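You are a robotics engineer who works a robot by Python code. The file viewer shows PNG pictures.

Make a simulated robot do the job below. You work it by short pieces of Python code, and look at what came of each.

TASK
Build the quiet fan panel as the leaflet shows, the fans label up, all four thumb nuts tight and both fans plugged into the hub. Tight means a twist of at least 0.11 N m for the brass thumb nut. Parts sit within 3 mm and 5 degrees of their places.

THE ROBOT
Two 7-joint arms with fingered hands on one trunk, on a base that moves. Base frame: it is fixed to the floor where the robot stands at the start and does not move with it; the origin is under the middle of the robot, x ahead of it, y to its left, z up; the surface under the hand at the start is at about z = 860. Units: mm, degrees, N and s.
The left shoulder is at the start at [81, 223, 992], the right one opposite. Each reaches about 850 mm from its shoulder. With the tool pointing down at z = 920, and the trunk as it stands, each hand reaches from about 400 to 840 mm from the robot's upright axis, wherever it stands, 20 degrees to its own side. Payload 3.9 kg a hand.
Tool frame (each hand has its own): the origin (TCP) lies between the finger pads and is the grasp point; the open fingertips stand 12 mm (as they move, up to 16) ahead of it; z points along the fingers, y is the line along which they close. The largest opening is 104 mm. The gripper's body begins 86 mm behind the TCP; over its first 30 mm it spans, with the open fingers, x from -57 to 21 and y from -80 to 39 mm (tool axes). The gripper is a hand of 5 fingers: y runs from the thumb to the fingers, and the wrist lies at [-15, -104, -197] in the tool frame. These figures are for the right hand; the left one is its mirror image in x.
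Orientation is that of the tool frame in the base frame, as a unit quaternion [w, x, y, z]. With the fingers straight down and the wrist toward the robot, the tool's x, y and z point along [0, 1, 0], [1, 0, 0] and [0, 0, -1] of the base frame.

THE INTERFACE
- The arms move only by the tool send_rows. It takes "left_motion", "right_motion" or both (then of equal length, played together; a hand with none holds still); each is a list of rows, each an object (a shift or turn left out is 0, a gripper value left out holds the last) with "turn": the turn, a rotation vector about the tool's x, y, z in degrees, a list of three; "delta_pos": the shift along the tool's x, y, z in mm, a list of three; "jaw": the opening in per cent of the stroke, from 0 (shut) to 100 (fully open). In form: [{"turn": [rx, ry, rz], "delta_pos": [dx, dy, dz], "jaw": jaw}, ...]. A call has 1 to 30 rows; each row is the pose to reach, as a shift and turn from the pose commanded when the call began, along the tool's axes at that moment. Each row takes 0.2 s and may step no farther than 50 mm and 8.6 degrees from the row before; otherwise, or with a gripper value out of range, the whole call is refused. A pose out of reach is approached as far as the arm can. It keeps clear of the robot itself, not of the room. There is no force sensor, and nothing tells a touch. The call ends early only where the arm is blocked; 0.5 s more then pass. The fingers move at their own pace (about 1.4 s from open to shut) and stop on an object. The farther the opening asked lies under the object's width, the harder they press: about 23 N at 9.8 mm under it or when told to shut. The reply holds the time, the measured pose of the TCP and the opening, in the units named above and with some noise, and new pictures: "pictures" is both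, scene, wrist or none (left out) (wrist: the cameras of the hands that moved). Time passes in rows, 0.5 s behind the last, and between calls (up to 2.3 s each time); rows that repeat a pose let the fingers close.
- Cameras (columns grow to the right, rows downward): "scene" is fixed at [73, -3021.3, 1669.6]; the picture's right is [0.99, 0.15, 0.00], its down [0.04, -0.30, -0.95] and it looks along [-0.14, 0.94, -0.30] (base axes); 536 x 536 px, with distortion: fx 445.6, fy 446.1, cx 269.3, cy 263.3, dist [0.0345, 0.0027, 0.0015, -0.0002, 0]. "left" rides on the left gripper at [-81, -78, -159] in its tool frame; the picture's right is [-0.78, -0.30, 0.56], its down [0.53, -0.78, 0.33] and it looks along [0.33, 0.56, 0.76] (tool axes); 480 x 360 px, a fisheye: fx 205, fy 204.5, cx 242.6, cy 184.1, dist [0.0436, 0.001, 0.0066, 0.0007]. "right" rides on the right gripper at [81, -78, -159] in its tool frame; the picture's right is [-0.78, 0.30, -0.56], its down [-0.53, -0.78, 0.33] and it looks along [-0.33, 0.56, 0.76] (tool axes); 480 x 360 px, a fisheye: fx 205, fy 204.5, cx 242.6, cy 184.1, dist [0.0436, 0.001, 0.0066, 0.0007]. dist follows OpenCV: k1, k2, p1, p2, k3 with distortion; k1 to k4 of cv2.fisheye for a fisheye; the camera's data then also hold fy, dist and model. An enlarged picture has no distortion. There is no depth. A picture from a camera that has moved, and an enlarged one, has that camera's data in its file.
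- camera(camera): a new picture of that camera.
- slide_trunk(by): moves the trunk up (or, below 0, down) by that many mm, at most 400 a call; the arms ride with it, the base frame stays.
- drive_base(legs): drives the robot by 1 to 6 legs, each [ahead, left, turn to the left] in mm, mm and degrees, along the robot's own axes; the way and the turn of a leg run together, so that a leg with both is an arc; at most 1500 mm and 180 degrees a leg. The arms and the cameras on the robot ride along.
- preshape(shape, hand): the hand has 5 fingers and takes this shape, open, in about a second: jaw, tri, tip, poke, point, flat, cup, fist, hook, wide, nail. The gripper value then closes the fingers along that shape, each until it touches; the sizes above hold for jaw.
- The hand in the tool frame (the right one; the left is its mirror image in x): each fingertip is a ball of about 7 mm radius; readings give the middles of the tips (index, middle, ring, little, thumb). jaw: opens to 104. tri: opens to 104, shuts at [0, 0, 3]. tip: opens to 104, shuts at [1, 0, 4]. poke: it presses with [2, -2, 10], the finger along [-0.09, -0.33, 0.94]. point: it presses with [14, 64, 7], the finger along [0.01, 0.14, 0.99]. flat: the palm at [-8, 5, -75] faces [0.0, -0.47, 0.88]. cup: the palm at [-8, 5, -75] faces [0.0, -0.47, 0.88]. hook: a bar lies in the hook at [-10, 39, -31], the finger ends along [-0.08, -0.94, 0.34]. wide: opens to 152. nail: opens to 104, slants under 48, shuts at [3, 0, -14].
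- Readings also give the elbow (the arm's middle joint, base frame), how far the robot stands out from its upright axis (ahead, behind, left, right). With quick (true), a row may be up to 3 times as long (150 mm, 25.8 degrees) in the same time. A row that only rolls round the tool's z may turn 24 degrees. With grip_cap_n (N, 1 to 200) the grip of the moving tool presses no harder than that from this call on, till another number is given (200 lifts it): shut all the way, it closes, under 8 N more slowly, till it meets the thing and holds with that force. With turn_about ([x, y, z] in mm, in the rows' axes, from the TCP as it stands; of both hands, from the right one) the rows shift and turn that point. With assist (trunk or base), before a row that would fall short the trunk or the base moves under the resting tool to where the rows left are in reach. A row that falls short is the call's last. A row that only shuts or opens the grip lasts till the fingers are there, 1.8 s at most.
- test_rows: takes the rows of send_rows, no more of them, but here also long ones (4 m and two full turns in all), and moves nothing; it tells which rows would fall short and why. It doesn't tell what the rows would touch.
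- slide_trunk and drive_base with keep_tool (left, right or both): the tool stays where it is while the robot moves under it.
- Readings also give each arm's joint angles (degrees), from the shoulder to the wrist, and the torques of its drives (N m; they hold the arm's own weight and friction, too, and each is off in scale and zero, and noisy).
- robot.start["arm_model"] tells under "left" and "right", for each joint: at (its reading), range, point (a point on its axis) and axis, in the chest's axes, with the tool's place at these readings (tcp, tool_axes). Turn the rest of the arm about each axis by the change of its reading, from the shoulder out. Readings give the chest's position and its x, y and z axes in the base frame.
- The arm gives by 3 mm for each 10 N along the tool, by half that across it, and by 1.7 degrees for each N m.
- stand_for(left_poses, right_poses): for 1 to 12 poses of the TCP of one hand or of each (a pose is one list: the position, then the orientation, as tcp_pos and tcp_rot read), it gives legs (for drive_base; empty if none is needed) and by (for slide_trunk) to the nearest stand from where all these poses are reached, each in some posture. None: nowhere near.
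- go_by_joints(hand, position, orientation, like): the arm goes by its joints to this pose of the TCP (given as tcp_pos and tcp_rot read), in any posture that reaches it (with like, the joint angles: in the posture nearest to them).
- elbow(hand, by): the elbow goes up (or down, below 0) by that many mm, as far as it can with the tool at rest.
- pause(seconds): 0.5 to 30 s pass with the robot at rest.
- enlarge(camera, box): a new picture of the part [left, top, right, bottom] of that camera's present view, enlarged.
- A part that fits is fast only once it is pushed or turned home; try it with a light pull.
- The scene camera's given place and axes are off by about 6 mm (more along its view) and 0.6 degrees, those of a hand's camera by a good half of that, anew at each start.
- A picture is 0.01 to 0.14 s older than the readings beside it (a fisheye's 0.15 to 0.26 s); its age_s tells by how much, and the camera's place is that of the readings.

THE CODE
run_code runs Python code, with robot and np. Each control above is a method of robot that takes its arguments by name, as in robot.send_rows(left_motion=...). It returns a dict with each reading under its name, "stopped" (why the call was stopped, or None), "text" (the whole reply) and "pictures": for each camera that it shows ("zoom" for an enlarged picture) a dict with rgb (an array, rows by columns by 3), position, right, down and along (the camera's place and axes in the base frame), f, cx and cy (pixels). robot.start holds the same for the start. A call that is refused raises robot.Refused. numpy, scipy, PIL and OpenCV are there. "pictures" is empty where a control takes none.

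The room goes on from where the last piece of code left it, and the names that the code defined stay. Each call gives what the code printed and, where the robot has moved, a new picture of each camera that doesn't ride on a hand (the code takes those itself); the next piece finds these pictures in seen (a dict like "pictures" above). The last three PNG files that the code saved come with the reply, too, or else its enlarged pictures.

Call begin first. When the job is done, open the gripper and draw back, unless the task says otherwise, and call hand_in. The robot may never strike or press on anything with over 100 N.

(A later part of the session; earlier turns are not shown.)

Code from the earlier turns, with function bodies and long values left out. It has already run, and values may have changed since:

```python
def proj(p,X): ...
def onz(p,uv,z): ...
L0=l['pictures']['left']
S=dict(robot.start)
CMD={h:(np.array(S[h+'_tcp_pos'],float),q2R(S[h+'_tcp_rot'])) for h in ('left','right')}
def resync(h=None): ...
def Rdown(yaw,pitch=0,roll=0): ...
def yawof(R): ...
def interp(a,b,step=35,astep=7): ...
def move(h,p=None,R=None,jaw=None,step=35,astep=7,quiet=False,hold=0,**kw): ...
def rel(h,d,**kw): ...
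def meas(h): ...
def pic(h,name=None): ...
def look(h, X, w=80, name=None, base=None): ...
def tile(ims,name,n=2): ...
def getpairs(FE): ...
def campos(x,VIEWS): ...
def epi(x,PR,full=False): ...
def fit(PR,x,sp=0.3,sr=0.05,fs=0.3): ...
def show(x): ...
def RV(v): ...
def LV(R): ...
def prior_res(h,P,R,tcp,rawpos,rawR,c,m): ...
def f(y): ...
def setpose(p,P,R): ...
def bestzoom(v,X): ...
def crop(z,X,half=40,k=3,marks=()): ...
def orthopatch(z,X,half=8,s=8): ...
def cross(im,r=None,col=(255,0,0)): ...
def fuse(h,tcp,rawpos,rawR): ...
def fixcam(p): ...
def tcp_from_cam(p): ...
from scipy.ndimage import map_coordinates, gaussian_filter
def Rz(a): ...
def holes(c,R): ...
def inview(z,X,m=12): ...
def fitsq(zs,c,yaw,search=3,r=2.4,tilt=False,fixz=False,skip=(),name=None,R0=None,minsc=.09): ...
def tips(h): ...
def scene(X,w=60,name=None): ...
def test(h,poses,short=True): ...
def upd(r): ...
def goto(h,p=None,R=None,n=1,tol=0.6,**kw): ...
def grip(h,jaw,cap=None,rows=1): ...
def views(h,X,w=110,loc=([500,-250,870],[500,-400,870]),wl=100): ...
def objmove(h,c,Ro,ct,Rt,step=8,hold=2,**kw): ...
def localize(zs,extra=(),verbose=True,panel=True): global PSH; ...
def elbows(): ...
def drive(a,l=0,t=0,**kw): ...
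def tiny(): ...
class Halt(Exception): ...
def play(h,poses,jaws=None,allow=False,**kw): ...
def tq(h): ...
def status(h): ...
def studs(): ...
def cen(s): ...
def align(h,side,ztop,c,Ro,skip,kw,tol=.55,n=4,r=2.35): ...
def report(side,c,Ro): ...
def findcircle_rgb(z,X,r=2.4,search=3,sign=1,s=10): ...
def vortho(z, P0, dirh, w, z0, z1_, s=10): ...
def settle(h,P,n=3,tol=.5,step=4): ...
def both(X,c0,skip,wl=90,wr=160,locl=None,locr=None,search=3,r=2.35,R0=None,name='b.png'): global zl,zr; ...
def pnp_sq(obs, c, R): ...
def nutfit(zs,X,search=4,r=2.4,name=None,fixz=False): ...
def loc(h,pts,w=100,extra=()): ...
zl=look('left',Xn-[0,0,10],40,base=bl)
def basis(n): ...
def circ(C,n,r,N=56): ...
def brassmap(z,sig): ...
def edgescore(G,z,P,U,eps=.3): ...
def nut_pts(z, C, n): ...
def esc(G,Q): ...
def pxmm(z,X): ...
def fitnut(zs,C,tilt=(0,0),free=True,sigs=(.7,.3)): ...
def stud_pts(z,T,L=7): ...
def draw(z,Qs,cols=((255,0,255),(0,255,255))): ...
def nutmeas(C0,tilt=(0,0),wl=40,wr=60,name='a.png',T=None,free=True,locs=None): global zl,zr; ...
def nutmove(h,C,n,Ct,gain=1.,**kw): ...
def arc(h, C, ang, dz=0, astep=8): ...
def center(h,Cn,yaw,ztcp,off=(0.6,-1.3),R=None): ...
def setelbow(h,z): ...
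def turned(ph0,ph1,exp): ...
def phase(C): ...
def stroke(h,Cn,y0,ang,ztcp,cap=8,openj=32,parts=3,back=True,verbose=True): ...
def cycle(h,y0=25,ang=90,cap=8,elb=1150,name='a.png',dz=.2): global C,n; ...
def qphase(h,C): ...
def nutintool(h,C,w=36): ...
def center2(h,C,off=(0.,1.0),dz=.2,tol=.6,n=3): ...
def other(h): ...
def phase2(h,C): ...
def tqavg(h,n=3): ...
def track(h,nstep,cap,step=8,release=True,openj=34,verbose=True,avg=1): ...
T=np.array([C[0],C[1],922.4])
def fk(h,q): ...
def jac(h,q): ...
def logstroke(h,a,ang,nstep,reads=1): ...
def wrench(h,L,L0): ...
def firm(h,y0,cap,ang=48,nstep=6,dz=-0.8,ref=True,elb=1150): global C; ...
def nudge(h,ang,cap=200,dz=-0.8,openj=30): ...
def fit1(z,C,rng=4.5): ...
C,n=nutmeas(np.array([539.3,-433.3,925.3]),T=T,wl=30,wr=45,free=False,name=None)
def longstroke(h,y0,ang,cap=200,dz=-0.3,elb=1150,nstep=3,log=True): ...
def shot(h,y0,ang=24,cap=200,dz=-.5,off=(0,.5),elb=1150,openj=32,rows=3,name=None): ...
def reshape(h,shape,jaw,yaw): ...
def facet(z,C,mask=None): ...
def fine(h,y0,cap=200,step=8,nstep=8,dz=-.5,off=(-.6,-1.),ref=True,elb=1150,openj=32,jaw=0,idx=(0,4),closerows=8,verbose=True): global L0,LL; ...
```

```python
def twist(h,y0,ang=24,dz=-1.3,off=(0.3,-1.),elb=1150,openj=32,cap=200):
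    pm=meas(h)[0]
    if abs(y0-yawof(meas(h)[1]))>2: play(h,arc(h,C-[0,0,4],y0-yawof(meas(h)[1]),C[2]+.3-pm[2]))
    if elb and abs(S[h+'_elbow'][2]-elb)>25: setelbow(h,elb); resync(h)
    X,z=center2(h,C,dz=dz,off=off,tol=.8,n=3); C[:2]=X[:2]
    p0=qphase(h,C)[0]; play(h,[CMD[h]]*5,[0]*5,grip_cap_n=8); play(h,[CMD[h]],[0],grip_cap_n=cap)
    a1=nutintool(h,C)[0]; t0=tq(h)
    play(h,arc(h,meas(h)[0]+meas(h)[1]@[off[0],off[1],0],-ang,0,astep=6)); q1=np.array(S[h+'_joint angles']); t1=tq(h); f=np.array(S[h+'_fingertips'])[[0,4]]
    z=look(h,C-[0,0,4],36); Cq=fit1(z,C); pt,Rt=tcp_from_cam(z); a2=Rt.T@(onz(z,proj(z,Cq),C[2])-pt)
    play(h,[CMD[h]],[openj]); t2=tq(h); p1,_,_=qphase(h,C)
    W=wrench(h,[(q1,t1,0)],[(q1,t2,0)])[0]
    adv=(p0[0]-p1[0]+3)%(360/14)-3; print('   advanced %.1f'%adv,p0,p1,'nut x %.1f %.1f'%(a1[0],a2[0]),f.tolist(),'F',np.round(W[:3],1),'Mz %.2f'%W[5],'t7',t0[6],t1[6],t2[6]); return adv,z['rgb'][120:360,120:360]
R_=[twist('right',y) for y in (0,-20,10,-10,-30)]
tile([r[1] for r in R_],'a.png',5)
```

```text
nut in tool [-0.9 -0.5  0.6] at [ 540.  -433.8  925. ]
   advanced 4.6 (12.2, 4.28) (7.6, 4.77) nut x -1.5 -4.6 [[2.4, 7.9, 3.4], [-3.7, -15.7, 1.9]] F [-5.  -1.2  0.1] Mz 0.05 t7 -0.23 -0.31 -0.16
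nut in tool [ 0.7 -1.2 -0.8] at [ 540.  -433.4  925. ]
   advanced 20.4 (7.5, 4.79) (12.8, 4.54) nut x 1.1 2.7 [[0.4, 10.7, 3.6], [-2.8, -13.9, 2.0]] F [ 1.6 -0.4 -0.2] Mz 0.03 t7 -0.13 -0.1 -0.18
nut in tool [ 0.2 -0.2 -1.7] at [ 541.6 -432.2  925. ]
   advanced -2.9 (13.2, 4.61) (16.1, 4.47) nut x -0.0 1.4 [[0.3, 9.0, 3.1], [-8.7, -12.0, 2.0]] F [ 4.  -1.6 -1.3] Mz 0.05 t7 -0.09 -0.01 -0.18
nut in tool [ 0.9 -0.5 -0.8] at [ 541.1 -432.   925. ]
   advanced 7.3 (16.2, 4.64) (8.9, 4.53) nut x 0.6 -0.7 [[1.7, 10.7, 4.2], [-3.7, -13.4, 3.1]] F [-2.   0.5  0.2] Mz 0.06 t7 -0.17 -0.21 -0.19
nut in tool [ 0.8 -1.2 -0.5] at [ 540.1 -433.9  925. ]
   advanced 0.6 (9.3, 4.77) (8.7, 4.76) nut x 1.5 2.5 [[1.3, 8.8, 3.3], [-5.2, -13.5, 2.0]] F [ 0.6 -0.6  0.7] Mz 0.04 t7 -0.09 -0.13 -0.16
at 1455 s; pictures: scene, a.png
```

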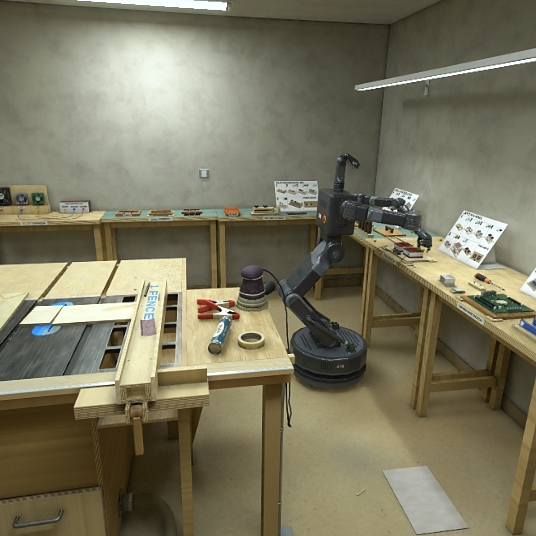

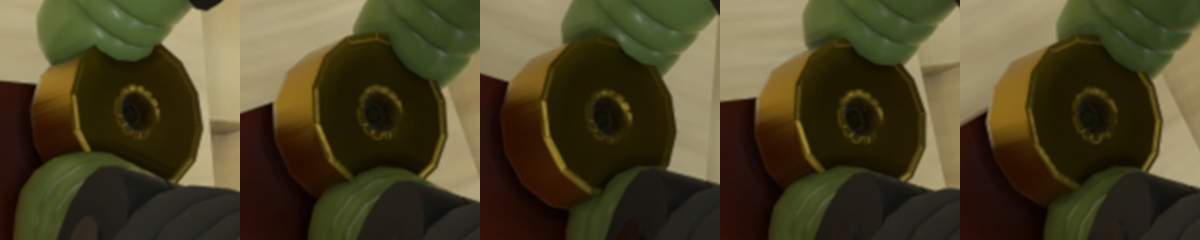

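```python
def fine(h,y0,cap=200,step=8,nstep=8,dz=-.8,off=(.2,-1.),ref=True,elb=1150,openj=32,jaw=0,idx=(0,4),closerows=6,verbose=True,name='a.png',avg=2):
    global L0,LL
    pm=meas(h)[0]
    if abs(y0-yawof(meas(h)[1]))>2: play(h,arc(h,C-[0,0,4],y0-yawof(meas(h)[1]),C[2]+.5-pm[2]))
    if elb and abs(S[h+'_elbow'][2]-elb)>20: setelbow(h,elb); resync(h)
    a=np.array([off[0],off[1],0]); ims=[]
    def run(check):
        ps=arc(h,meas(h)[0]+meas(h)[1]@a,-step*nstep,0,astep=step+1e-6); L=[]
        for p in [CMD[h]]+ps:
            play(h,interp(CMD[h],p,astep=5)); f=np.array(S[h+'_fingertips'])[list(idx)]; L.append([np.array(S[h+'_joint angles']),tqavg(h,avg),f])
            if check:
                z=look(h,C-[0,0,4],36); Cq=fit1(z,C); X=onz(z,proj(z,Cq),C[2]); pt,Rt=tcp_from_cam(z); at=Rt.T@(X-pt)
                L[-1]+=[facet(z,Cq,yawof(Rt)),at]; ims.append(z['rgb'][120:360,120:360])
                if f[0,1]-f[-1,1]<17 or abs(at[0]-off[0])>5.5: print('   rolling off'); break
        return L
    if ref:
        X,z=center2(h,C,dz=dz+.5,off=off,tol=1.5); L0=run(False); pm,Rm=meas(h); play(h,arc(h,pm+Rm@a,step*nstep+3)); play(h,arc(h,meas(h)[0],-3))
        if elb and abs(S[h+'_elbow'][2]-elb)>20: setelbow(h,elb); resync(h)
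    X,z=center2(h,C,dz=dz,off=off,tol=.7,n=4); C[:2]=X[:2]
    p0=qphase(h,C)[0]; play(h,[CMD[h]]*closerows,[jaw]*closerows,grip_cap_n=min(cap,8)); play(h,[CMD[h]],[jaw],grip_cap_n=cap)
    L=run(True); LL=L; W=wrench(h,[l[:3] for l in L],[l[:3] for l in L0]); ph=p0[0]; tot=0; T_=[]
    for k,(l,w) in enumerate(zip(L,W)):
        tot+=(ph-l[3][0]+9)%(360/14)-9; ph=l[3][0]; T_.append(round(tot))
        if verbose: print('  ',k*step,'nut %.1f q%.1f'%(tot,l[3][1]),np.round(l[4],1),l[2][:,:2].tolist(),'F',np.round(w[:3],1),'Mz %.2f'%w[5])
    if not verbose: print('   nut',T_,'Mz',np.round(W[:,5],2).tolist(),'Fx',np.round(W[:,0]).tolist())
    play(h,[CMD[h]],[openj]); p1=qphase(h,C)[0]; tot+=(ph-p1[0]+12.85)%(360/14)-12.85
    print('released: advanced %.1f'%tot,p0,p1)
    tile(ims,name,5); return tot
fine('right',15,cap=14,ref=True)
fine('right',15,cap=200,ref=False,name='b.png')
```

```text
nut in tool [-0.3 -1.1 -0.1] at [ 540.9 -433.2  925. ]
nut in tool [-0.  -0.5 -0.2] at [ 541.6 -433.   925. ]
   rolling off
   0 nut 0.1 q4.0 [ 0.1 -1.  -0.4] [[0.8, 10.9], [0.1, -14.5]] F [-0.5  0.7  1.5] Mz 0.00
   8 nut 1.2 q3.6 [-0.3 -1.4 -0.8] [[0.8, 10.9], [-2.2, -15.5]] F [-0.4  0.1  1.3] Mz 0.03
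   16 nut 2.5 q4.2 [ 3.7 -0.7 -1.3] [[0.8, 10.9], [-0.9, -14.6]] F [3.1 0.7 3. ] Mz 0.00
   24 nut 3.0 q3.2 [ 3.7 -0.9 -1.6] [[0.8, 10.9], [-0.3, -14.3]] F [3.8 1.6 3. ] Mz 0.06
   32 nut 3.4 q3.5 [ 3.4 -1.9 -1.5] [[0.8, 10.9], [-1.4, -14.5]] F [3.9 0.6 2.8] Mz 0.12
   40 nut 3.7 q3.7 [ 6.1 -2.  -1.2] [[0.3, 9.4], [-0.6, -13.6]] F [7.4 2.1 3.7] Mz 0.08
released: advanced 2.4 (8.8, 4.58) (6.4, 4.69)
nut in tool [ 0.7 -1.3 -1.4] at [ 541.7 -431.   925. ]
   rolling off
   0 nut 0.0 q4.1 [ 1.2 -1.2 -1.5] [[0.8, 10.8], [-0.9, -15.4]] F [ 0.8 -0.3 -0.8] Mz -0.01
   8 nut 0.5 q3.2 [ 0.9 -2.2 -1.1] [[0.3, 10.0], [-3.6, -14.7]] F [ 1.5  0.3 -1.5] Mz 0.05
   16 nut 0.4 q3.5 [ 3.7 -1.6 -0.1] [[1.0, 8.9], [-1.4, -13.9]] F [ 5.   2.1 -0.3] Mz 0.01
   24 nut 0.4 q3.2 [ 3.2 -2.8 -1.8] [[1.1, 9.4], [-3.5, -13.3]] F [ 5.8  0.6 -1.4] Mz -0.00
   32 nut 2.3 q3.4 [ 2.9 -3.  -1.7] [[0.6, 9.7], [-3.5, -13.8]] F [ 6.8 -0.2 -2.1] Mz 0.08
   40 nut 7.9 q4.4 [ 2.6 -1.6 -0.4] [[0.6, 9.4], [-3.5, -13.8]] F [ 8.1 -0.4 -1.2] Mz 0.11
   48 nut 15.4 q4.0 [ 3.5 -2.  -0.9] [[2.2, 9.9], [-1.7, -13.9]] F [ 8.8  0.3 -1.7] Mz 0.10
   56 nut 21.2 q3.8 [ 3.8 -2.5 -1.7] [[2.5, 10.5], [-2.4, -14.1]] F [ 9.5  0.7 -0.1] Mz 0.10
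   64 nut 36.7 q3.4 [-6.2 -5.8  2.9] [[2.9, 2.0], [-4.6, 7.4]] F [ 0.8 -7.1  0.2] Mz -0.00
released: advanced 35.9 (6.2, 4.62) (21.7, 4.55)
at 1510 s; pictures: scene, a.png, b.png
```

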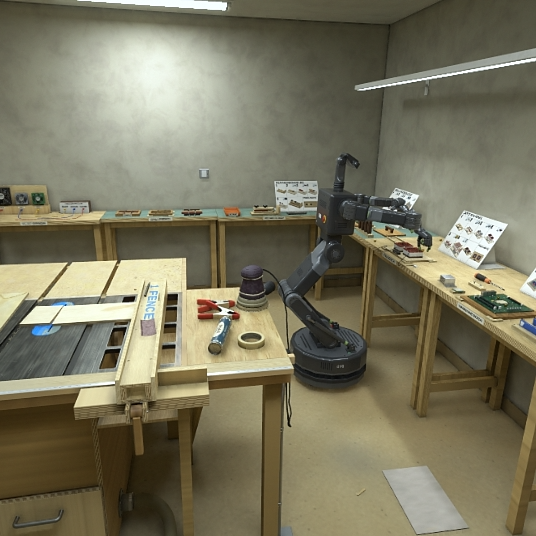

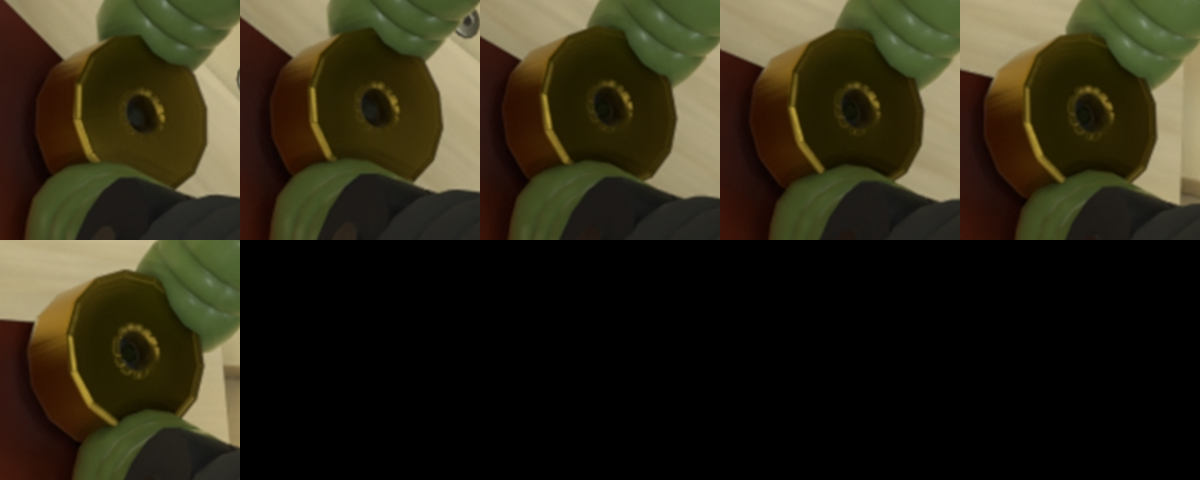

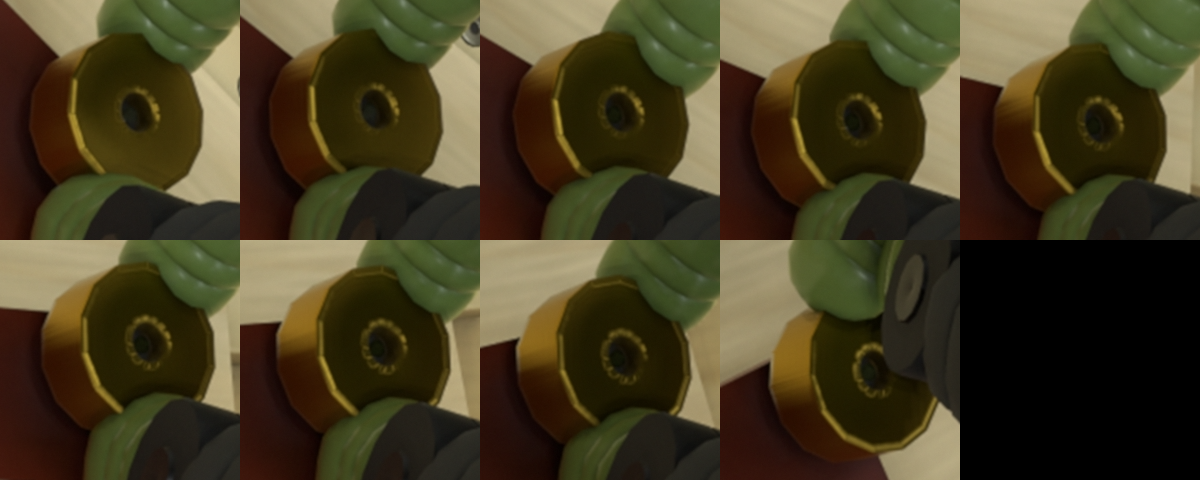

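```python
h='right'
play(h,arc(h,C-[0,0,4],0-yawof(meas(h)[1]),C[2]+.3-meas(h)[0][2])); setelbow(h,1150); resync(h)
X,z=center2(h,C,dz=-.5,off=(.3,-1),tol=.7,n=4); C[:2]=X[:2]
tf=tqavg(h,3); qf=np.array(S[h+'_joint angles']); print(np.round(jac(h,qf)[4:],3))
play(h,[CMD[h]]*10,[0]*10,grip_cap_n=6); p0,R0c=CMD[h]; x=0
for dirn,lim in ((1,9),(-1,-9),(1,0)):
    while (x-lim)*dirn<0:
        x+=dirn*1.5; play(h,[(p0+R0c[:,0]*x,R0c)]); t=tq(h); f=np.array(S[h+'_fingertips'])[[0,4]]; a=nutintool(h,C)[0]
        w=wrench(h,[(qf,t,0)],[(qf,tf,0)])[0]; rel_=f[:,0]-a[0]
        print('x %.1f nut %.1f tips x'%(x,a[0]),f[:,0],'on nut',np.round(rel_,1),'dist %.1f'%(f[0,1]-f[1,1]),'F',np.round(w[:3],1),'Mz %.2f'%w[5])
        if lim and rel_.mean()*dirn>3.2: break
play(h,[CMD[h]],[32]); print(qphase(h,C)[0]); tiny()
```

```text
nut in tool [ 0.4 -1.5  0.1] at [ 539.7 -432.   925. ]
[[ 0.074 -0.174  0.087  0.891  0.437  0.119]
 [-0.21  -0.05   0.043  0.297 -0.763  0.575]
 [ 0.035  0.012 -0.009  0.     0.602  0.799]]
x 1.5 nut 0.8 tips x [ 1.1 -0.6] on nut [ 0.3 -1.4] dist 27.4 F [ 0.2 -2.1 -1.3] Mz 0.04
x 3.0 nut 0.4 tips x [ 1.1 -1.3] on nut [ 0.7 -1.7] dist 28.1 F [ 1.9 -0.5 -0.2] Mz 0.04
x 4.5 nut -0.6 tips x [ 1.1 -1.3] on nut [ 1.7 -0.7] dist 28.1 F [ 2.8 -1.5 -0.8] Mz 0.02
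x 6.0 nut -1.0 tips x [ 1.1 -1.3] on nut [ 2.1 -0.3] dist 28.1 F [ 4.  -0.3 -0.4] Mz 0.02
x 7.5 nut -2.9 tips x [ 1.  -0.9] on nut [3.9 2. ] dist 26.7 F [ 4.9 -0.7 -0.1] Mz 0.05
x 9.0 nut -7.6 tips x [0.6 4.3] on nut [ 8.2 11.9] dist 20.3 F [-0.9 -1.4 -2. ] Mz 0.08
x 7.5 nut -9.2 tips x [0.6 2.2] on nut [ 9.8 11.4] dist 21.2 F [-2.6 -1.7 -0.8] Mz 0.03
x 6.0 nut -9.5 tips x [1.4 2.2] on nut [10.9 11.7] dist 20.6 F [-3.3 -1.4 -1.4] Mz 0.03
x 4.5 nut -9.2 tips x [1.4 2.2] on nut [10.6 11.4] dist 20.6 F [-3.6 -1.4 -1.7] Mz -0.02
x 3.0 nut -8.3 tips x [2.5 2. ] on nut [10.8 10.3] dist 20.4 F [-5.9 -1.6 -2.4] Mz 0.00
x 1.5 nut -7.9 tips x [2.5 2. ] on nut [10.4  9.9] dist 20.4 F [-7.1 -2.1 -2.9] Mz 0.03
x 0.0 nut -7.9 tips x [2.5 2. ] on nut [10.4  9.9] dist 20.4 F [-7.9 -2.7 -3.3] Mz -0.00
x -1.5 nut -6.7 tips x [2.5 2.5] on nut [9.2 9.2] dist 20.2 F [-10.   -1.6  -3. ] Mz 0.06
x -3.0 nut -6.4 tips x [1.7 2.5] on nut [8.1 8.9] dist 22.2 F [-12.   -3.   -2.7] Mz 0.01
x -4.5 nut -6.2 tips x [1.7 2.5] on nut [7.9 8.7] dist 22.2 F [-13.6  -3.1  -2.8] Mz 0.03
x -6.0 nut -6.1 tips x [1.7 2.5] on nut [7.8 8.6] dist 22.2 F [-13.8  -3.1  -2.7] Mz 0.01
x -7.5 nut -6.1 tips x [1.7 2.5] on nut [7.8 8.6] dist 22.2 F [-14.1  -2.1  -2.2] Mz 0.04
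x -9.0 nut 1.0 tips x [1.5 7. ] on nut [0.5 6. ] dist 27.0 F [-8.9 -2.  -1.9] Mz 0.03
x -7.5 nut 1.2 tips x [1.8 6.5] on nut [0.6 5.3] dist 26.2 F [-7.6 -1.4 -1.7] Mz 0.05
x -6.0 nut 0.8 tips x [1.8 5.2] on nut [1.  4.4] dist 25.9 F [-7.4 -1.2 -1.3] Mz 0.05
x -4.5 nut 0.4 tips x [1.8 4.1] on nut [1.4 3.7] dist 26.3 F [-6.4 -1.1 -1.2] Mz 0.02
x -3.0 nut 0.1 tips x [1.8 4. ] on nut [1.7 3.9] dist 26.8 F [-5.4 -0.8 -1.2] Mz 0.04
x -1.5 nut -0.5 tips x [1.8 4. ] on nut [2.3 4.5] dist 26.8 F [-4.4 -1.3 -1. ] Mz 0.03
x 0.0 nut -1.3 tips x [1.8 3.5] on nut [3.1 4.8] dist 26.8 F [-3.3 -0.1 -1.1] Mz -0.01
(25.6, 4.6)
at 1533 s; pictures: scene, t.png
```

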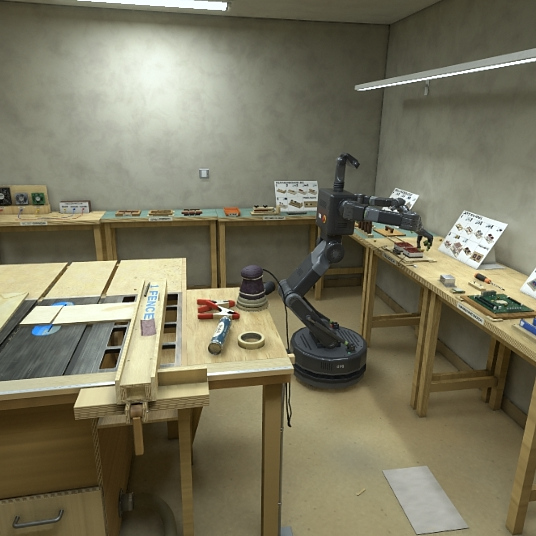

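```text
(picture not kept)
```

```python
import inspect
status()
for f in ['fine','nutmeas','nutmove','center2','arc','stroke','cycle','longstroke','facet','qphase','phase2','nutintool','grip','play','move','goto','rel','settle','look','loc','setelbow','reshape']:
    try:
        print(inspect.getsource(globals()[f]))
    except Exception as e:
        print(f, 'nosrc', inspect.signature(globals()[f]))
```

```text
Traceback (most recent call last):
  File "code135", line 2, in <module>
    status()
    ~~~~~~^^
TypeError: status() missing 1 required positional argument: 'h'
at 1533 s; pictures: none, as the robot has not moved
```

```python
import inspect
status('right'); status('left')
names=[k for k,v in globals().items() if inspect.isfunction(v) and not k.startswith('_')]
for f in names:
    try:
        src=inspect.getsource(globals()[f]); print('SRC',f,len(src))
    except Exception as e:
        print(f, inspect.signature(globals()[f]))
```

```text
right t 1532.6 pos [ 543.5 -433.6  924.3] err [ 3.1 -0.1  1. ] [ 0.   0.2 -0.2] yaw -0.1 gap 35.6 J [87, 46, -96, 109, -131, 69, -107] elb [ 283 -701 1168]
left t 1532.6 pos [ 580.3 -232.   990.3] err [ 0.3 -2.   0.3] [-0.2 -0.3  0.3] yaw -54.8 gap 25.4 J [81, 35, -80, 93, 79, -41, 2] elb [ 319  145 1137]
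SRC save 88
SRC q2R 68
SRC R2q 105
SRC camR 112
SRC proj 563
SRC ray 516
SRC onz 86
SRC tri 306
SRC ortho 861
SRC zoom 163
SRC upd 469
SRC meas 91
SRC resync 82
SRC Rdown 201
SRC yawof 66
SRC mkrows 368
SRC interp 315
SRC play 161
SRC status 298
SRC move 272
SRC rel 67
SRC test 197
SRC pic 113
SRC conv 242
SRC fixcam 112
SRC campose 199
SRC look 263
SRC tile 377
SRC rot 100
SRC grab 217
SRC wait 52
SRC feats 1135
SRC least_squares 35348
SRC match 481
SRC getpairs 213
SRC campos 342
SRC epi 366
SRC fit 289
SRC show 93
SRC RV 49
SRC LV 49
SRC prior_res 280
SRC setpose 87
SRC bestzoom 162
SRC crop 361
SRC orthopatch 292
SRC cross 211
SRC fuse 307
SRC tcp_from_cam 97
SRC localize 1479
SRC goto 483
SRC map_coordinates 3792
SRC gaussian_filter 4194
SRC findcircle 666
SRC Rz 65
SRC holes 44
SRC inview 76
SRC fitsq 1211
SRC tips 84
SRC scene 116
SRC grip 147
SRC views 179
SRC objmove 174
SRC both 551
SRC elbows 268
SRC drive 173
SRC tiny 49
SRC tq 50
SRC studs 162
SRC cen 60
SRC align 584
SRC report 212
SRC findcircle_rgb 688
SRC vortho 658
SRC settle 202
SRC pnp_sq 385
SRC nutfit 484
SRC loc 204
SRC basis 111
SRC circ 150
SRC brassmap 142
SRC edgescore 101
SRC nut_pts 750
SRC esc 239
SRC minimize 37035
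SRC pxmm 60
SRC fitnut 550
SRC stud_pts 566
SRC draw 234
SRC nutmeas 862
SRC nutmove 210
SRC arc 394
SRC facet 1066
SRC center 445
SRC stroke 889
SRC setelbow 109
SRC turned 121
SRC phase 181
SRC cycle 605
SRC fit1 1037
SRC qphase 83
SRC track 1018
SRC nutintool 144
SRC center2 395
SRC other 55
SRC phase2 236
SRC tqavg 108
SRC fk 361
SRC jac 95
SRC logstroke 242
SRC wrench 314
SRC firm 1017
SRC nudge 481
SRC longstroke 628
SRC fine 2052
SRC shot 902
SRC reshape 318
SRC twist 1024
at 1533 s; pictures: none, as the robot has not moved
```

```python
resync()
adv=fine('right',15,ref=False)
status('right')
```

```text
nut in tool [ 1.1 -0.8 -1.7] at [ 539.9 -434.   925. ]
   rolling off
   0 nut 0.6 q3.5 [ 4.3 -2.  -3.5] [[2.1, 9.8], [-2.0, -12.3]] F [ 1.9 -0.6 -1.8] Mz 0.02
   8 nut -0.6 q2.3 [ 7.2 -5.9 -1.2] [[1.9, 3.9], [-2.4, 2.8]] F [ 6.6 -6.4 -0.9] Mz -0.02
released: advanced 2.3 (25.4, 4.59) (23.1, 4.63)
right t 1544.3 pos [ 541.7 -432.7  923.7] err [-0.4  0.1  0.4] [0.3 0.3 0.2] yaw 7.0 gap 37.9 J [90, 48, -98, 109, -128, 63, -114] elb [ 281 -716 1172]
at 1544 s; pictures: scene, a.png
```

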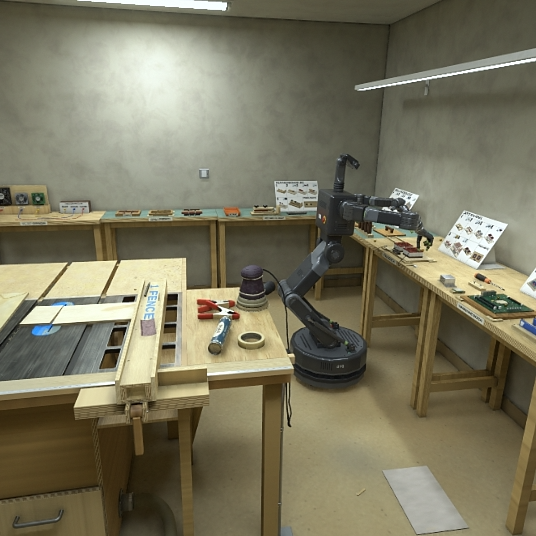

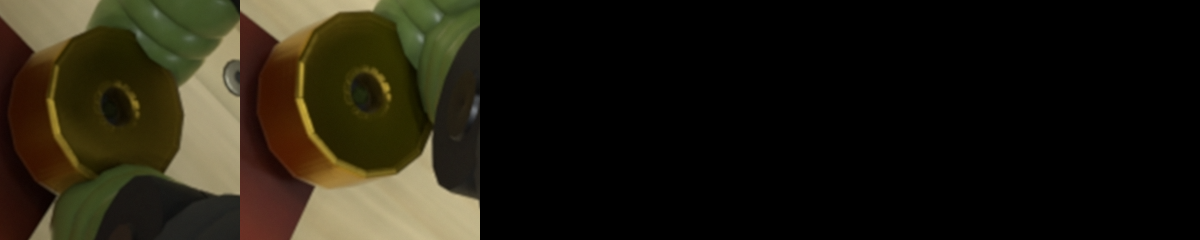

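```python
resync()
rel('right',[0,0,70],step=15)
r=test('right',[(np.array([560,-640,1000.]),Rdown(35,-15))])
move('right',[560,-640,1000.],Rdown(35,-15),step=30)
elbows()
r=test('left',[(np.array([540,-432,990.]),Rdown(-20)),(np.array([540,-432,925.]),Rdown(-20)),(np.array([540,-432,925.]),Rdown(-100)),(np.array([540,-432,925.]),Rdown(10))])
```

```text
right t 1545.8 pos [ 541.8 -433.6  993.5] err [ 0.1 -0.9 -0.2] [-0.3 -0.2  0.2] yaw 7.2 gap 32.9 J [96, 49, -94, 111, -119, 69, -119] elb [ 276 -715 1201]
right hand would fall short: row 1 (row 1: joint 7 at its end (1 is at the shoulder); short by 66.0 mm and 10.0 degrees; another posture of the arm reaches the last pose; with assist the robot looks for a place from which the rows are in reach)
MSG: right hand out of reach, approached as far as the arm can: row 5 (row 5: joint 7 at its end (1 is at the shoulder); short by 7.0 mm and 1.0 degrees)
STOPPED short
right t 1547.5 pos [ 553.7 -576.5  998.6] err [0. 0. 0.] [0. 0. 0.] yaw 26.0 gap 32.9 J [106, 72, -108, 102, -91, 37, -173] elb [ 167 -783 1203]
Traceback (most recent call last):
  File "code142", line 4, in <module>
    move('right',[560,-640,1000.],Rdown(35,-15),step=30)
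    ~~~~^^^^^^^^^^^^^^^^^^^^^^^^^^^^^^^^^^^^^^^^^^^^^^^^
  File "code5", line 49, in move
    r=play(h,ps,[jaw]*len(ps),**kw)
  File "code39", line 6, in play
    if r['stopped'] and not allow: status(h); raise Halt(r['stopped'])
                                              ^^^^^^^^^^^^^^^^^^^^^^^^
Halt: short
at 1548 s; pictures: scene
```

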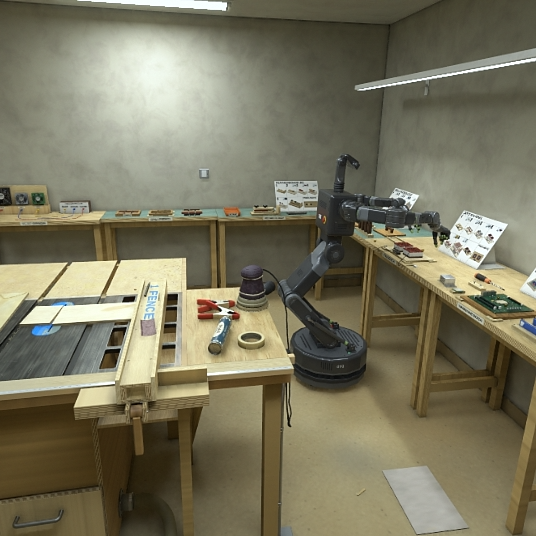

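```python
resync()
move('right',[530,-560,1010.],Rdown(0,-10),step=30)
drive(0,-120,0)
status('left'); status('right')
r=test('left',[(np.array([540,-432,990.]),Rdown(-20)),(np.array([540,-432,925.]),Rdown(-20)),(np.array([540,-432,925.]),Rdown(-100)),(np.array([540,-432,925.]),Rdown(10))])
```

```text
right t 1548.8 pos [ 530.3 -557.8 1010.6] err [0.3 2.2 0.6] [ 0.3 -0.1 -0.5] yaw -0.5 gap 32.9 J [107, 70, -106, 118, -126, 57, -118] elb [ 171 -780 1210]
elbows [ 321.   22. 1139.] [ 173. -902. 1210.] base [  24.5 -371.8] 0.0 chest [   7. -375. 1182.] [-296.0, 95.0]
left t 1551.1 pos [ 579.3 -352.2  990.1] err [0. 0. 0.] [0. 0. 0.] yaw -54.8 gap 25.4 J [81, 35, -80, 93, 79, -41, 3] elb [ 321   22 1139]
right t 1551.1 pos [ 531.  -676.3 1009.3] err [0. 0. 0.] [0. 0. 0.] yaw -0.4 gap 32.9 J [107, 70, -106, 118, -127, 57, -118] elb [ 173 -902 1210]
every row is in reach
at 1551 s; pictures: scene
```

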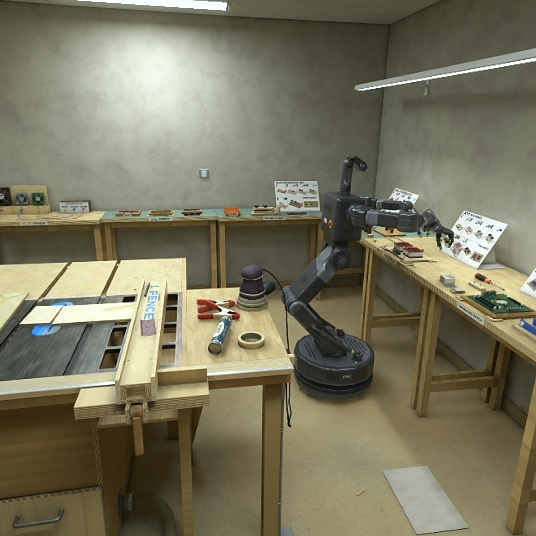

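```python
resync()
goto('left',[540,-432,985],Rdown(-10),n=0,jaw=32)
goto('left',[540,-432,945],Rdown(-10),n=1,step=12)
pl=pic('left'); pr=pic('right'); tile([pl,pr],'b.png')
print(proj(pl,C),proj(pr,C))
LOCS=([[500,-520,870],[620,-480,865],[640,-350,865],[420,-430,870],[470,-200,870]],[[500,-520,870],[620,-480,865],[640,-350,865],[420,-430,870]])
C1,n=nutmeas(np.array([540,-432.5,925.]),T=T,wl=40,wr=36,free=False,locs=LOCS)
print(tcp_from_cam(zl)[0],meas('left')[0], S['left_fingertips'])
```

```text
left t 1553.2 pos [ 539.2 -431.1  986.4] err [-0.8  0.9  1.4] [ 0.1 -0.2  0.2] yaw -9.8 gap 33.4 J [87, 11, -84, 93, 51, -82, 71] elb [ 372 -103 1157]
left t 1555.9 pos [ 540.1 -432.5  944.7] err [ 0.1 -0.5 -0.3] [-0.2 -0.1  0. ] yaw -10.0 gap 33.4 J [83, 11, -87, 92, 46, -79, 73] elb [ 365 -101 1138]
[255.55753386 227.05904427] [ 48.2139688  133.36417089]
inl 34 26 nut top [ 539.7  -430.34  924.18] tilt [ 0.  -0.1] bottom-tip [  0.35   1.91 -10.22]
[ 540.24409851 -432.46305039  944.46869567] [ 540.1 -432.5  944.7] [[0.1, 24.2, 2.9], [8.2, -3.5, -47.0], [24.8, -7.1, -55.2], [36.0, -7.7, -62.1], [0.4, -24.8, 3.3]]
at 1556 s; pictures: scene, b.png, a.png
```

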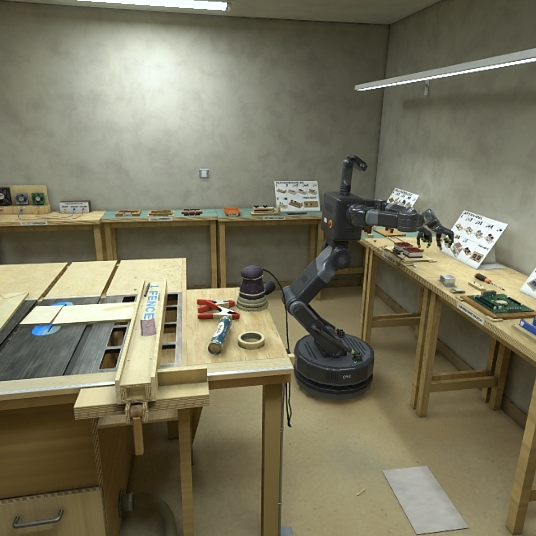

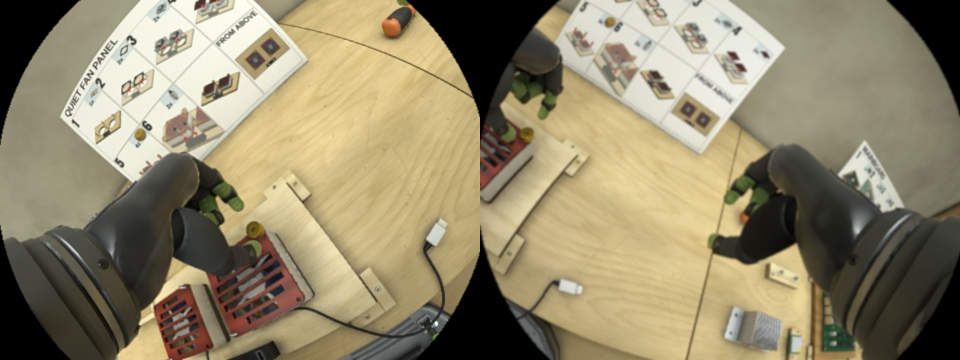

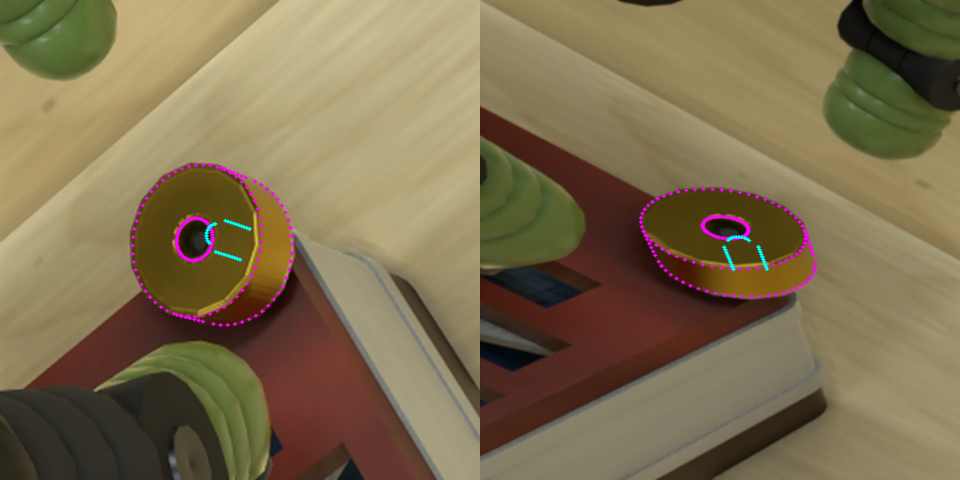

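```python
C=np.array([539.7,-430.4,924.5])
goto('left',[C[0]+1,C[1],932],Rdown(-10),n=0,step=6)
adv=fine('left',-10,ref=True,off=(0,-1.),elb=1140)
status('left')
```

```text
left t 1557.0 pos [ 540.1 -428.   933.6] err [-0.6  2.4  1.6] [ 0.3 -0.2  0.3] yaw -9.7 gap 33.4 J [82, 11, -88, 92, 45, -78, 73] elb [ 369 -101 1131]
nut in tool [ 0.3 -0.6  0.4] at [ 540.  -430.3  924.5]
nut in tool [4.6 6.1 0.2] at [ 543.1 -428.7  924.5]
   rolling off
   0 nut -0.8 q4.7 [-4.7 -6.1 -1.5] [[-2.3, 6.1], [-3.7, -39.9]] F [-1.7  3.4 -5.7] Mz 0.13
   8 nut 0.5 q4.7 [-4.6 -5.5 -0. ] [[-1.2, 5.5], [-7.6, -40.5]] F [-0.9  3.5 -5.3] Mz 0.30
   16 nut 2.7 q4.8 [-4.6 -5.1 -0.1] [[-0.6, 5.5], [-13.2, -39.9]] F [-1.   1.5 -6.8] Mz 0.39
   24 nut 3.1 q4.9 [-5.4 -4.   0. ] [[-0.7, 6.7], [-18.4, -37.4]] F [ 0.   1.4 -5.3] Mz 0.45
   32 nut 4.5 q5.3 [-1.2 -4.5 -0.1] [[-1.0, 7.7], [-19.3, -36.9]] F [ 7.3 -3.8 -7.1] Mz 0.36
   40 nut 4.5 q5.3 [-2.  -4.2 -0.5] [[-1.0, 7.7], [-24.7, -33.9]] F [ 8.6 -5.4 -7. ] Mz 0.46
   48 nut -1.2 q3.6 [-6.8 -4.7  1.2] [[-1.7, 2.7], [-12.4, -16.7]] F [ 1.  -9.4 -4.6] Mz -0.03
released: advanced -1.1 (22.0, 5.32) (23.1, 5.71)
left t 1612.2 pos [ 547.4 -427.6  925.3] err [0.4 0.9 2.5] [ 0.1 -0.2  0.3] yaw -57.7 gap 34.6 J [83, 18, -88, 84, 75, -51, 10] elb [ 357  -63 1137]
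at 1612 s; pictures: scene, a.png
```

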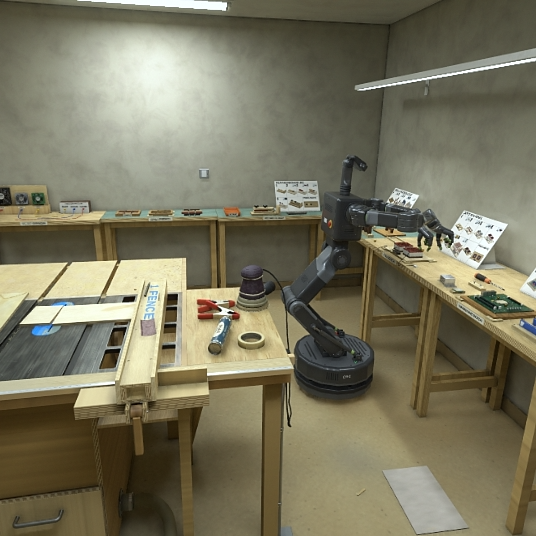

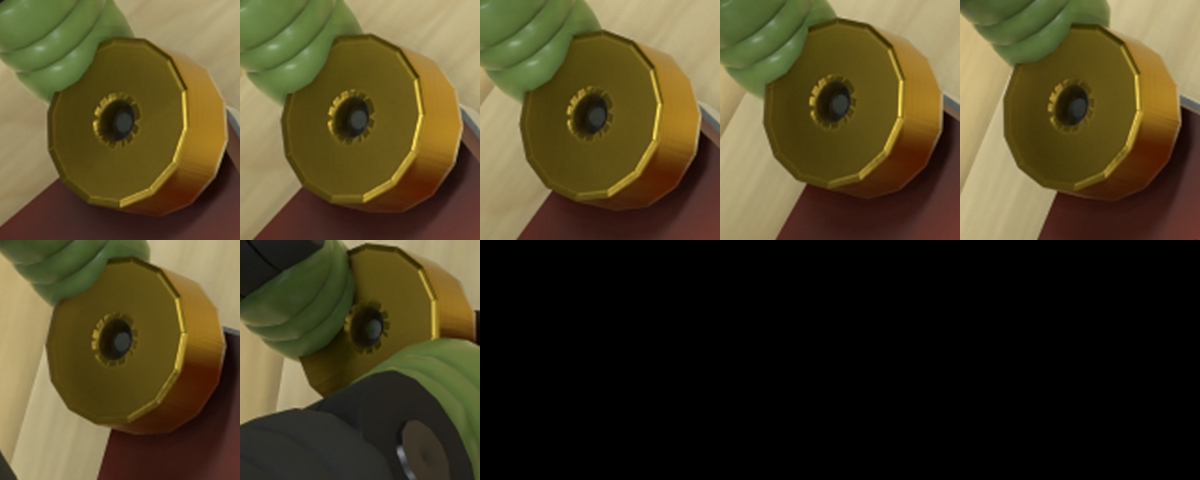

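```python
resync()
print(S['left_fingertips'])
rel('left',[0,0,25],step=6,hold=2)
goto('left',[540,-432,965],Rdown(-10),n=0,step=10)
print(S['left_fingertips'])
zl_,ls,b=views('left',[500,-390,913],w=170,loc=([500,-520,870],[620,-480,865],[420,-430,870],[440,-560,862]))
b2=pic('right'); z2=look('right',[510,-400,905],80,base=b2)
tile([zl_,z2],'b.png')
C1,n=nutmeas(np.array([540,-431,924.5]),T=T,wl=40,wr=36,free=True,locs=LOCS)
```

```text
[[0.0, 24.1, 3.7], [7.5, -4.4, -46.7], [25.4, -6.9, -54.8], [35.4, -9.3, -61.6], [0.8, -25.2, 3.5]]
left t 1613.7 pos [ 548.4 -427.4  949.7] err [ 1.   0.2 -0.6] [0. 0. 0.] yaw -57.7 gap 34.4 J [85, 18, -87, 85, 77, -53, 10] elb [ 363  -63 1147]
left t 1615.6 pos [ 539.7 -431.8  964.8] err [-0.3  0.2 -0.2] [-0.   0.3  0. ] yaw -10.0 gap 34.4 J [89, 11, -90, 92, 52, -77, 74] elb [ 371 -104 1168]
[[0.0, 24.1, 3.7], [7.5, -4.4, -46.7], [25.4, -6.9, -54.8], [35.4, -9.3, -61.6], [0.0, -23.9, 2.9]]
loc left inl table 30 panel 8 of 65 shift [-0.2 -1.2 -0.2] tcp-reading [-0.1 -1.9 -0.2] panel shift [-0.69  0.6  -0.07]
inl 30 29 nut top [ 539.67 -430.55  924.15] tilt [ 0.2 -0.7] bottom-tip [  0.29   1.82 -10.25]
at 1616 s; pictures: scene, b.png, a.png
```

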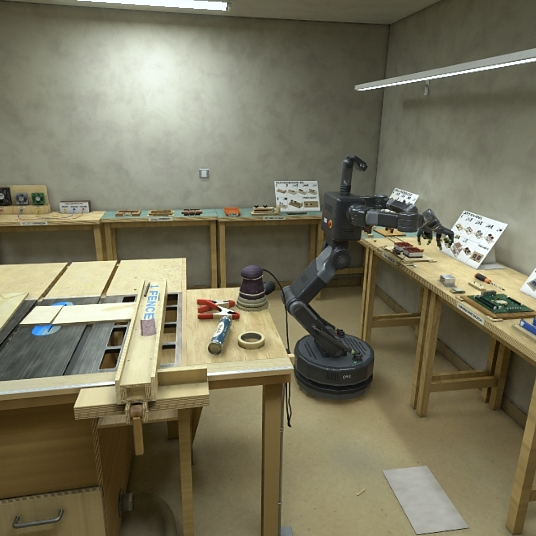

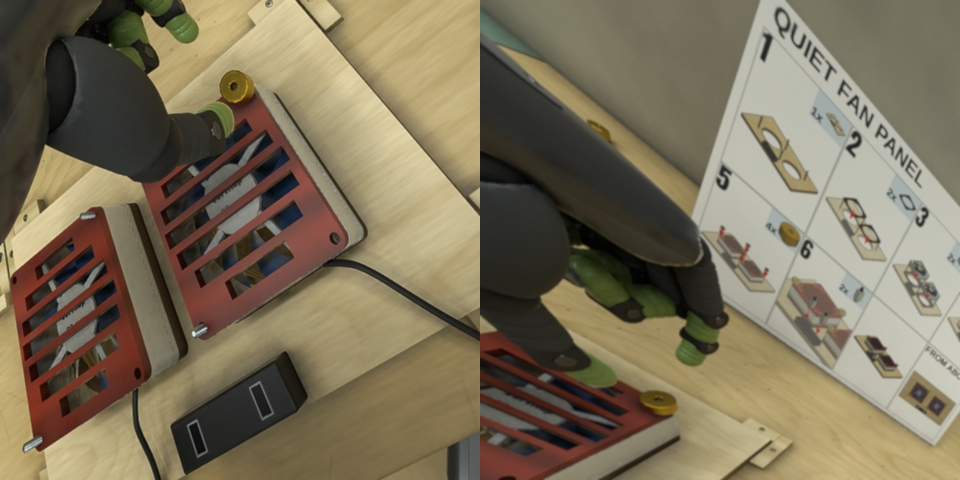

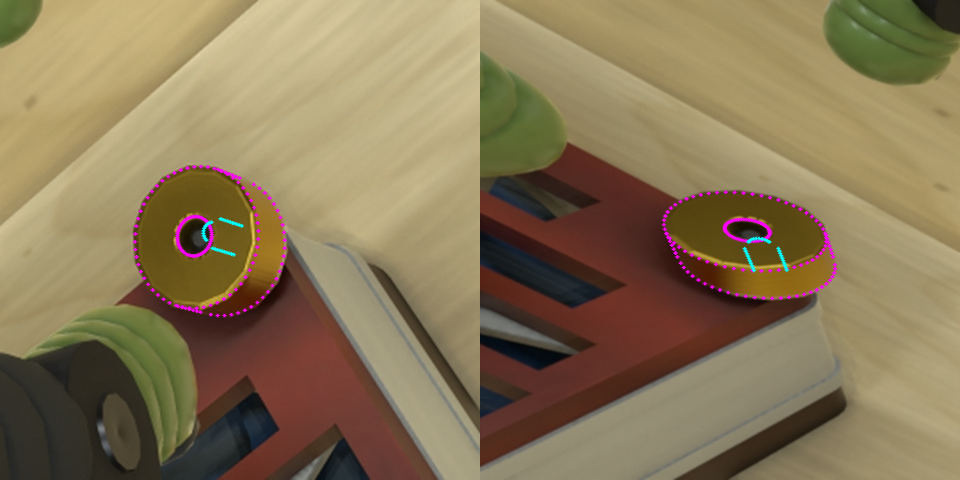

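```python
def ft(h): return np.array(S[h+'_fingertips'])[[0,4]]
def freecheck(h):
    f=ft(h)
    if abs(f[0,1]+f[1,1])>4 or abs(f[:,0]).max()>3: raise Halt('finger held %s'%f.tolist())
def toyaw(h,y0,z):
    pm=meas(h)[0]
    if z-pm[2]>1: rel(h,[0,0,z-pm[2]],step=4,quiet=True,hold=1)
    if abs(y0-yawof(meas(h)[1]))>2: play(h,arc(h,C-[0,0,4],y0-yawof(meas(h)[1]),0)+[])
def center3(h,off,z,tol=.6,n=5,zt=.6):
    for i in range(n):
        a,X,pt,zz=nutintool(h,C); Rm=meas(h)[1]
        d=Rm@np.array([a[0]-off[0],a[1]-off[1],0]); d[2]=z-pt[2]
        if (np.linalg.norm(d[:2])<tol and abs(d[2])<zt) or i==n-1: break
        if np.linalg.norm(d[:2])>7: raise Halt('far off %s'%a)
        rel(h,d*(1 if i==0 else .8),step=3,hold=2,quiet=True); freecheck(h)
    return a,X,pt,zz
def refstroke(h,y0,step,nstep,off=(0,-1.),elb=1140):
    toyaw(h,y0,C[2]+12); setelbow(h,elb); resync(h); a=np.array([off[0],off[1],0]); L=[]
    ps=arc(h,meas(h)[0]+meas(h)[1]@a,-step*nstep,0,astep=step+1e-6)
    play(h,arc(h,meas(h)[0],4)); ps=[ (ps[0][0],Rdown(y0))]+ps
    for p in ps:
        play(h,interp(CMD[h],p,astep=8)); L.append([np.array(S[h+'_joint angles']),tqavg(h,3),ft(h)])
    return L
def tight(h,y0,cap=200,step=8,nstep=8,dz=.7,off=(0,-1.),elb=1140,openj=27,L0=None,name='a.png',verbose=True,astep=8,idx=(0,4)):
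    global LL
    toyaw(h,y0+3,C[2]+4)
    if elb and abs(S[h+'_elbow'][2]-elb)>25: setelbow(h,elb); resync(h)
    toyaw(h,y0,C[2]+3); freecheck(h)
    a0,X,pt,z=center3(h,off,C[2]+dz); C[:2]=X[:2]
    p0=facet(z,fit1(z,C)); play(h,[CMD[h]]*3,[0]*3,grip_cap_n=min(cap,8)); f=ft(h)
    print('nut in tool',np.round(a0,1),'z',round(pt[2],1),'closed',f.tolist())
    if not 27<f[0,1]-f[1,1]<35: play(h,[CMD[h]],[openj]); raise Halt('bad grip')
    if cap>8: play(h,[CMD[h]],[0],grip_cap_n=cap)
    a=np.array([off[0],off[1],0]); ims=[]; L=[]; ph=p0[0]; tot=0; out=[]
    ps=arc(h,meas(h)[0]+meas(h)[1]@a,-step*nstep,0,astep=step+1e-6)
    for k,p in enumerate([None]+ps):
        if p is not None: play(h,interp(CMD[h],p,astep=astep))
        f=ft(h); l=[np.array(S[h+'_joint angles']),tq(h),f]
        if k==0: bb=pic(h)
        z=look(h,C-[0,0,4],36,base=dict(bb,position=bb['position'])) if False else look(h,C-[0,0,4],36)
        Cq=fit1(z,C); X=onz(z,proj(z,Cq),C[2]); pt,Rt=tcp_from_cam(z); at=Rt.T@(X-pt); fa=facet(z,Cq,yawof(Rt)); ims.append(z['rgb'][120:360,120:360])
        lo=-6 if step>12 else -9
        tot+=(ph-fa[0]-lo)%(360/14)+lo; ph=fa[0]; L.append(l); s='   %d nut %.1f q%.1f %s %s'%(k*step,tot,fa[1],np.round(at,1),f.tolist())
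        if L0: w=wrench(h,[l],[L0[k]])[0]; s+=' F %s Mz %.2f'%(np.round(w[:3],1),w[5])
        if verbose: print(s)
        if f[0,1]-f[1,1]<20 or abs(at[0]-off[0])>5.5: print('   rolling off at',k*step); break
    play(h,[CMD[h]],[openj]); p1=qphase(h,C)[0]; tot+=(ph-p1[0]+12.85)%(360/14)-12.85; LL=L
    rel(h,[0,0,3],quiet=True)
    print('released: advanced %.1f'%tot,p0,p1); tile(ims,name,5); return tot
C=np.array([539.7,-430.5,924.2])
grip('left',27)
goto('left',[C[0]+1,C[1],938],Rdown(0),n=1,step=8)
LREF=refstroke('left',0,8,8)
toyaw('left',0,C[2]+8)
adv=tight('left',0,L0=LREF,dz=1.0)
status('left')
```

```text
left t 1616.8 pos [ 539.5 -431.7  964.6] err [-0.5  0.3 -0.4] [ 0.1  0.2 -0.1] yaw -10.1 gap 28.6 J [89, 11, -90, 92, 52, -77, 74] elb [ 371 -104 1168]
left t 1618.9 pos [ 541.7 -431.3  939.4] err [ 1.  -0.8  1.4] [ 0.1  0.1 -0.2] yaw -0.2 gap 28.5 J [88, 8, -92, 90, 49, -82, 85] elb [ 370 -117 1157]
nut in tool [ 0.3 -1.5  1.4] z 925.6 closed [[-0.7, 12.0, 4.3], [-0.1, -16.7, 3.3]]
   0 nut 1.6 q4.3 [-0.1 -1.4  1.1] [[-1.4, 10.9, 3.9], [-0.3, -14.3, 3.5]] F [-1.  -0.6 -0.8] Mz 0.03
   8 nut 6.3 q4.4 [ 0.1 -0.8  1.9] [[-1.4, 10.9, 3.9], [-1.3, -15.3, 2.7]] F [-0.6  0.3 -1.4] Mz 0.13
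   16 nut 3.6 q4.9 [-3.1 -1.3  2.3] [[-1.7, 10.6, 4.5], [0.1, -14.7, 1.5]] F [-3.7 -1.2 -2.5] Mz 0.12
   24 nut 7.5 q4.7 [-3.6 -1.2  1.6] [[-0.6, 9.8, 3.1], [-1.7, -13.6, 2.0]] F [-3.9  0.4 -1.7] Mz 0.14
   32 nut 7.3 q4.6 [-4.6 -0.9  1.6] [[-0.6, 9.8, 3.1], [-3.0, -13.6, 2.2]] F [-5.4  0.1 -2. ] Mz 0.17
   40 nut 7.0 q3.2 [-6.  -4.5  3.6] [[-1.4, 1.7, 0.3], [5.1, 3.7, -3.8]] F [-8.4 -6.8 -0.8] Mz 0.11
   rolling off at 40
released: advanced 13.5 (23.1, 4.84) (9.6, 5.38)
left t 1652.4 pos [ 541.2 -430.2  928.2] err [ 1.  -0.  -0.7] [-0.1 -0.  -0.3] yaw -40.3 gap 26.6 J [84, 17, -89, 90, 60, -58, 39] elb [ 361  -68 1137]
at 1652 s; pictures: scene, a.png
```

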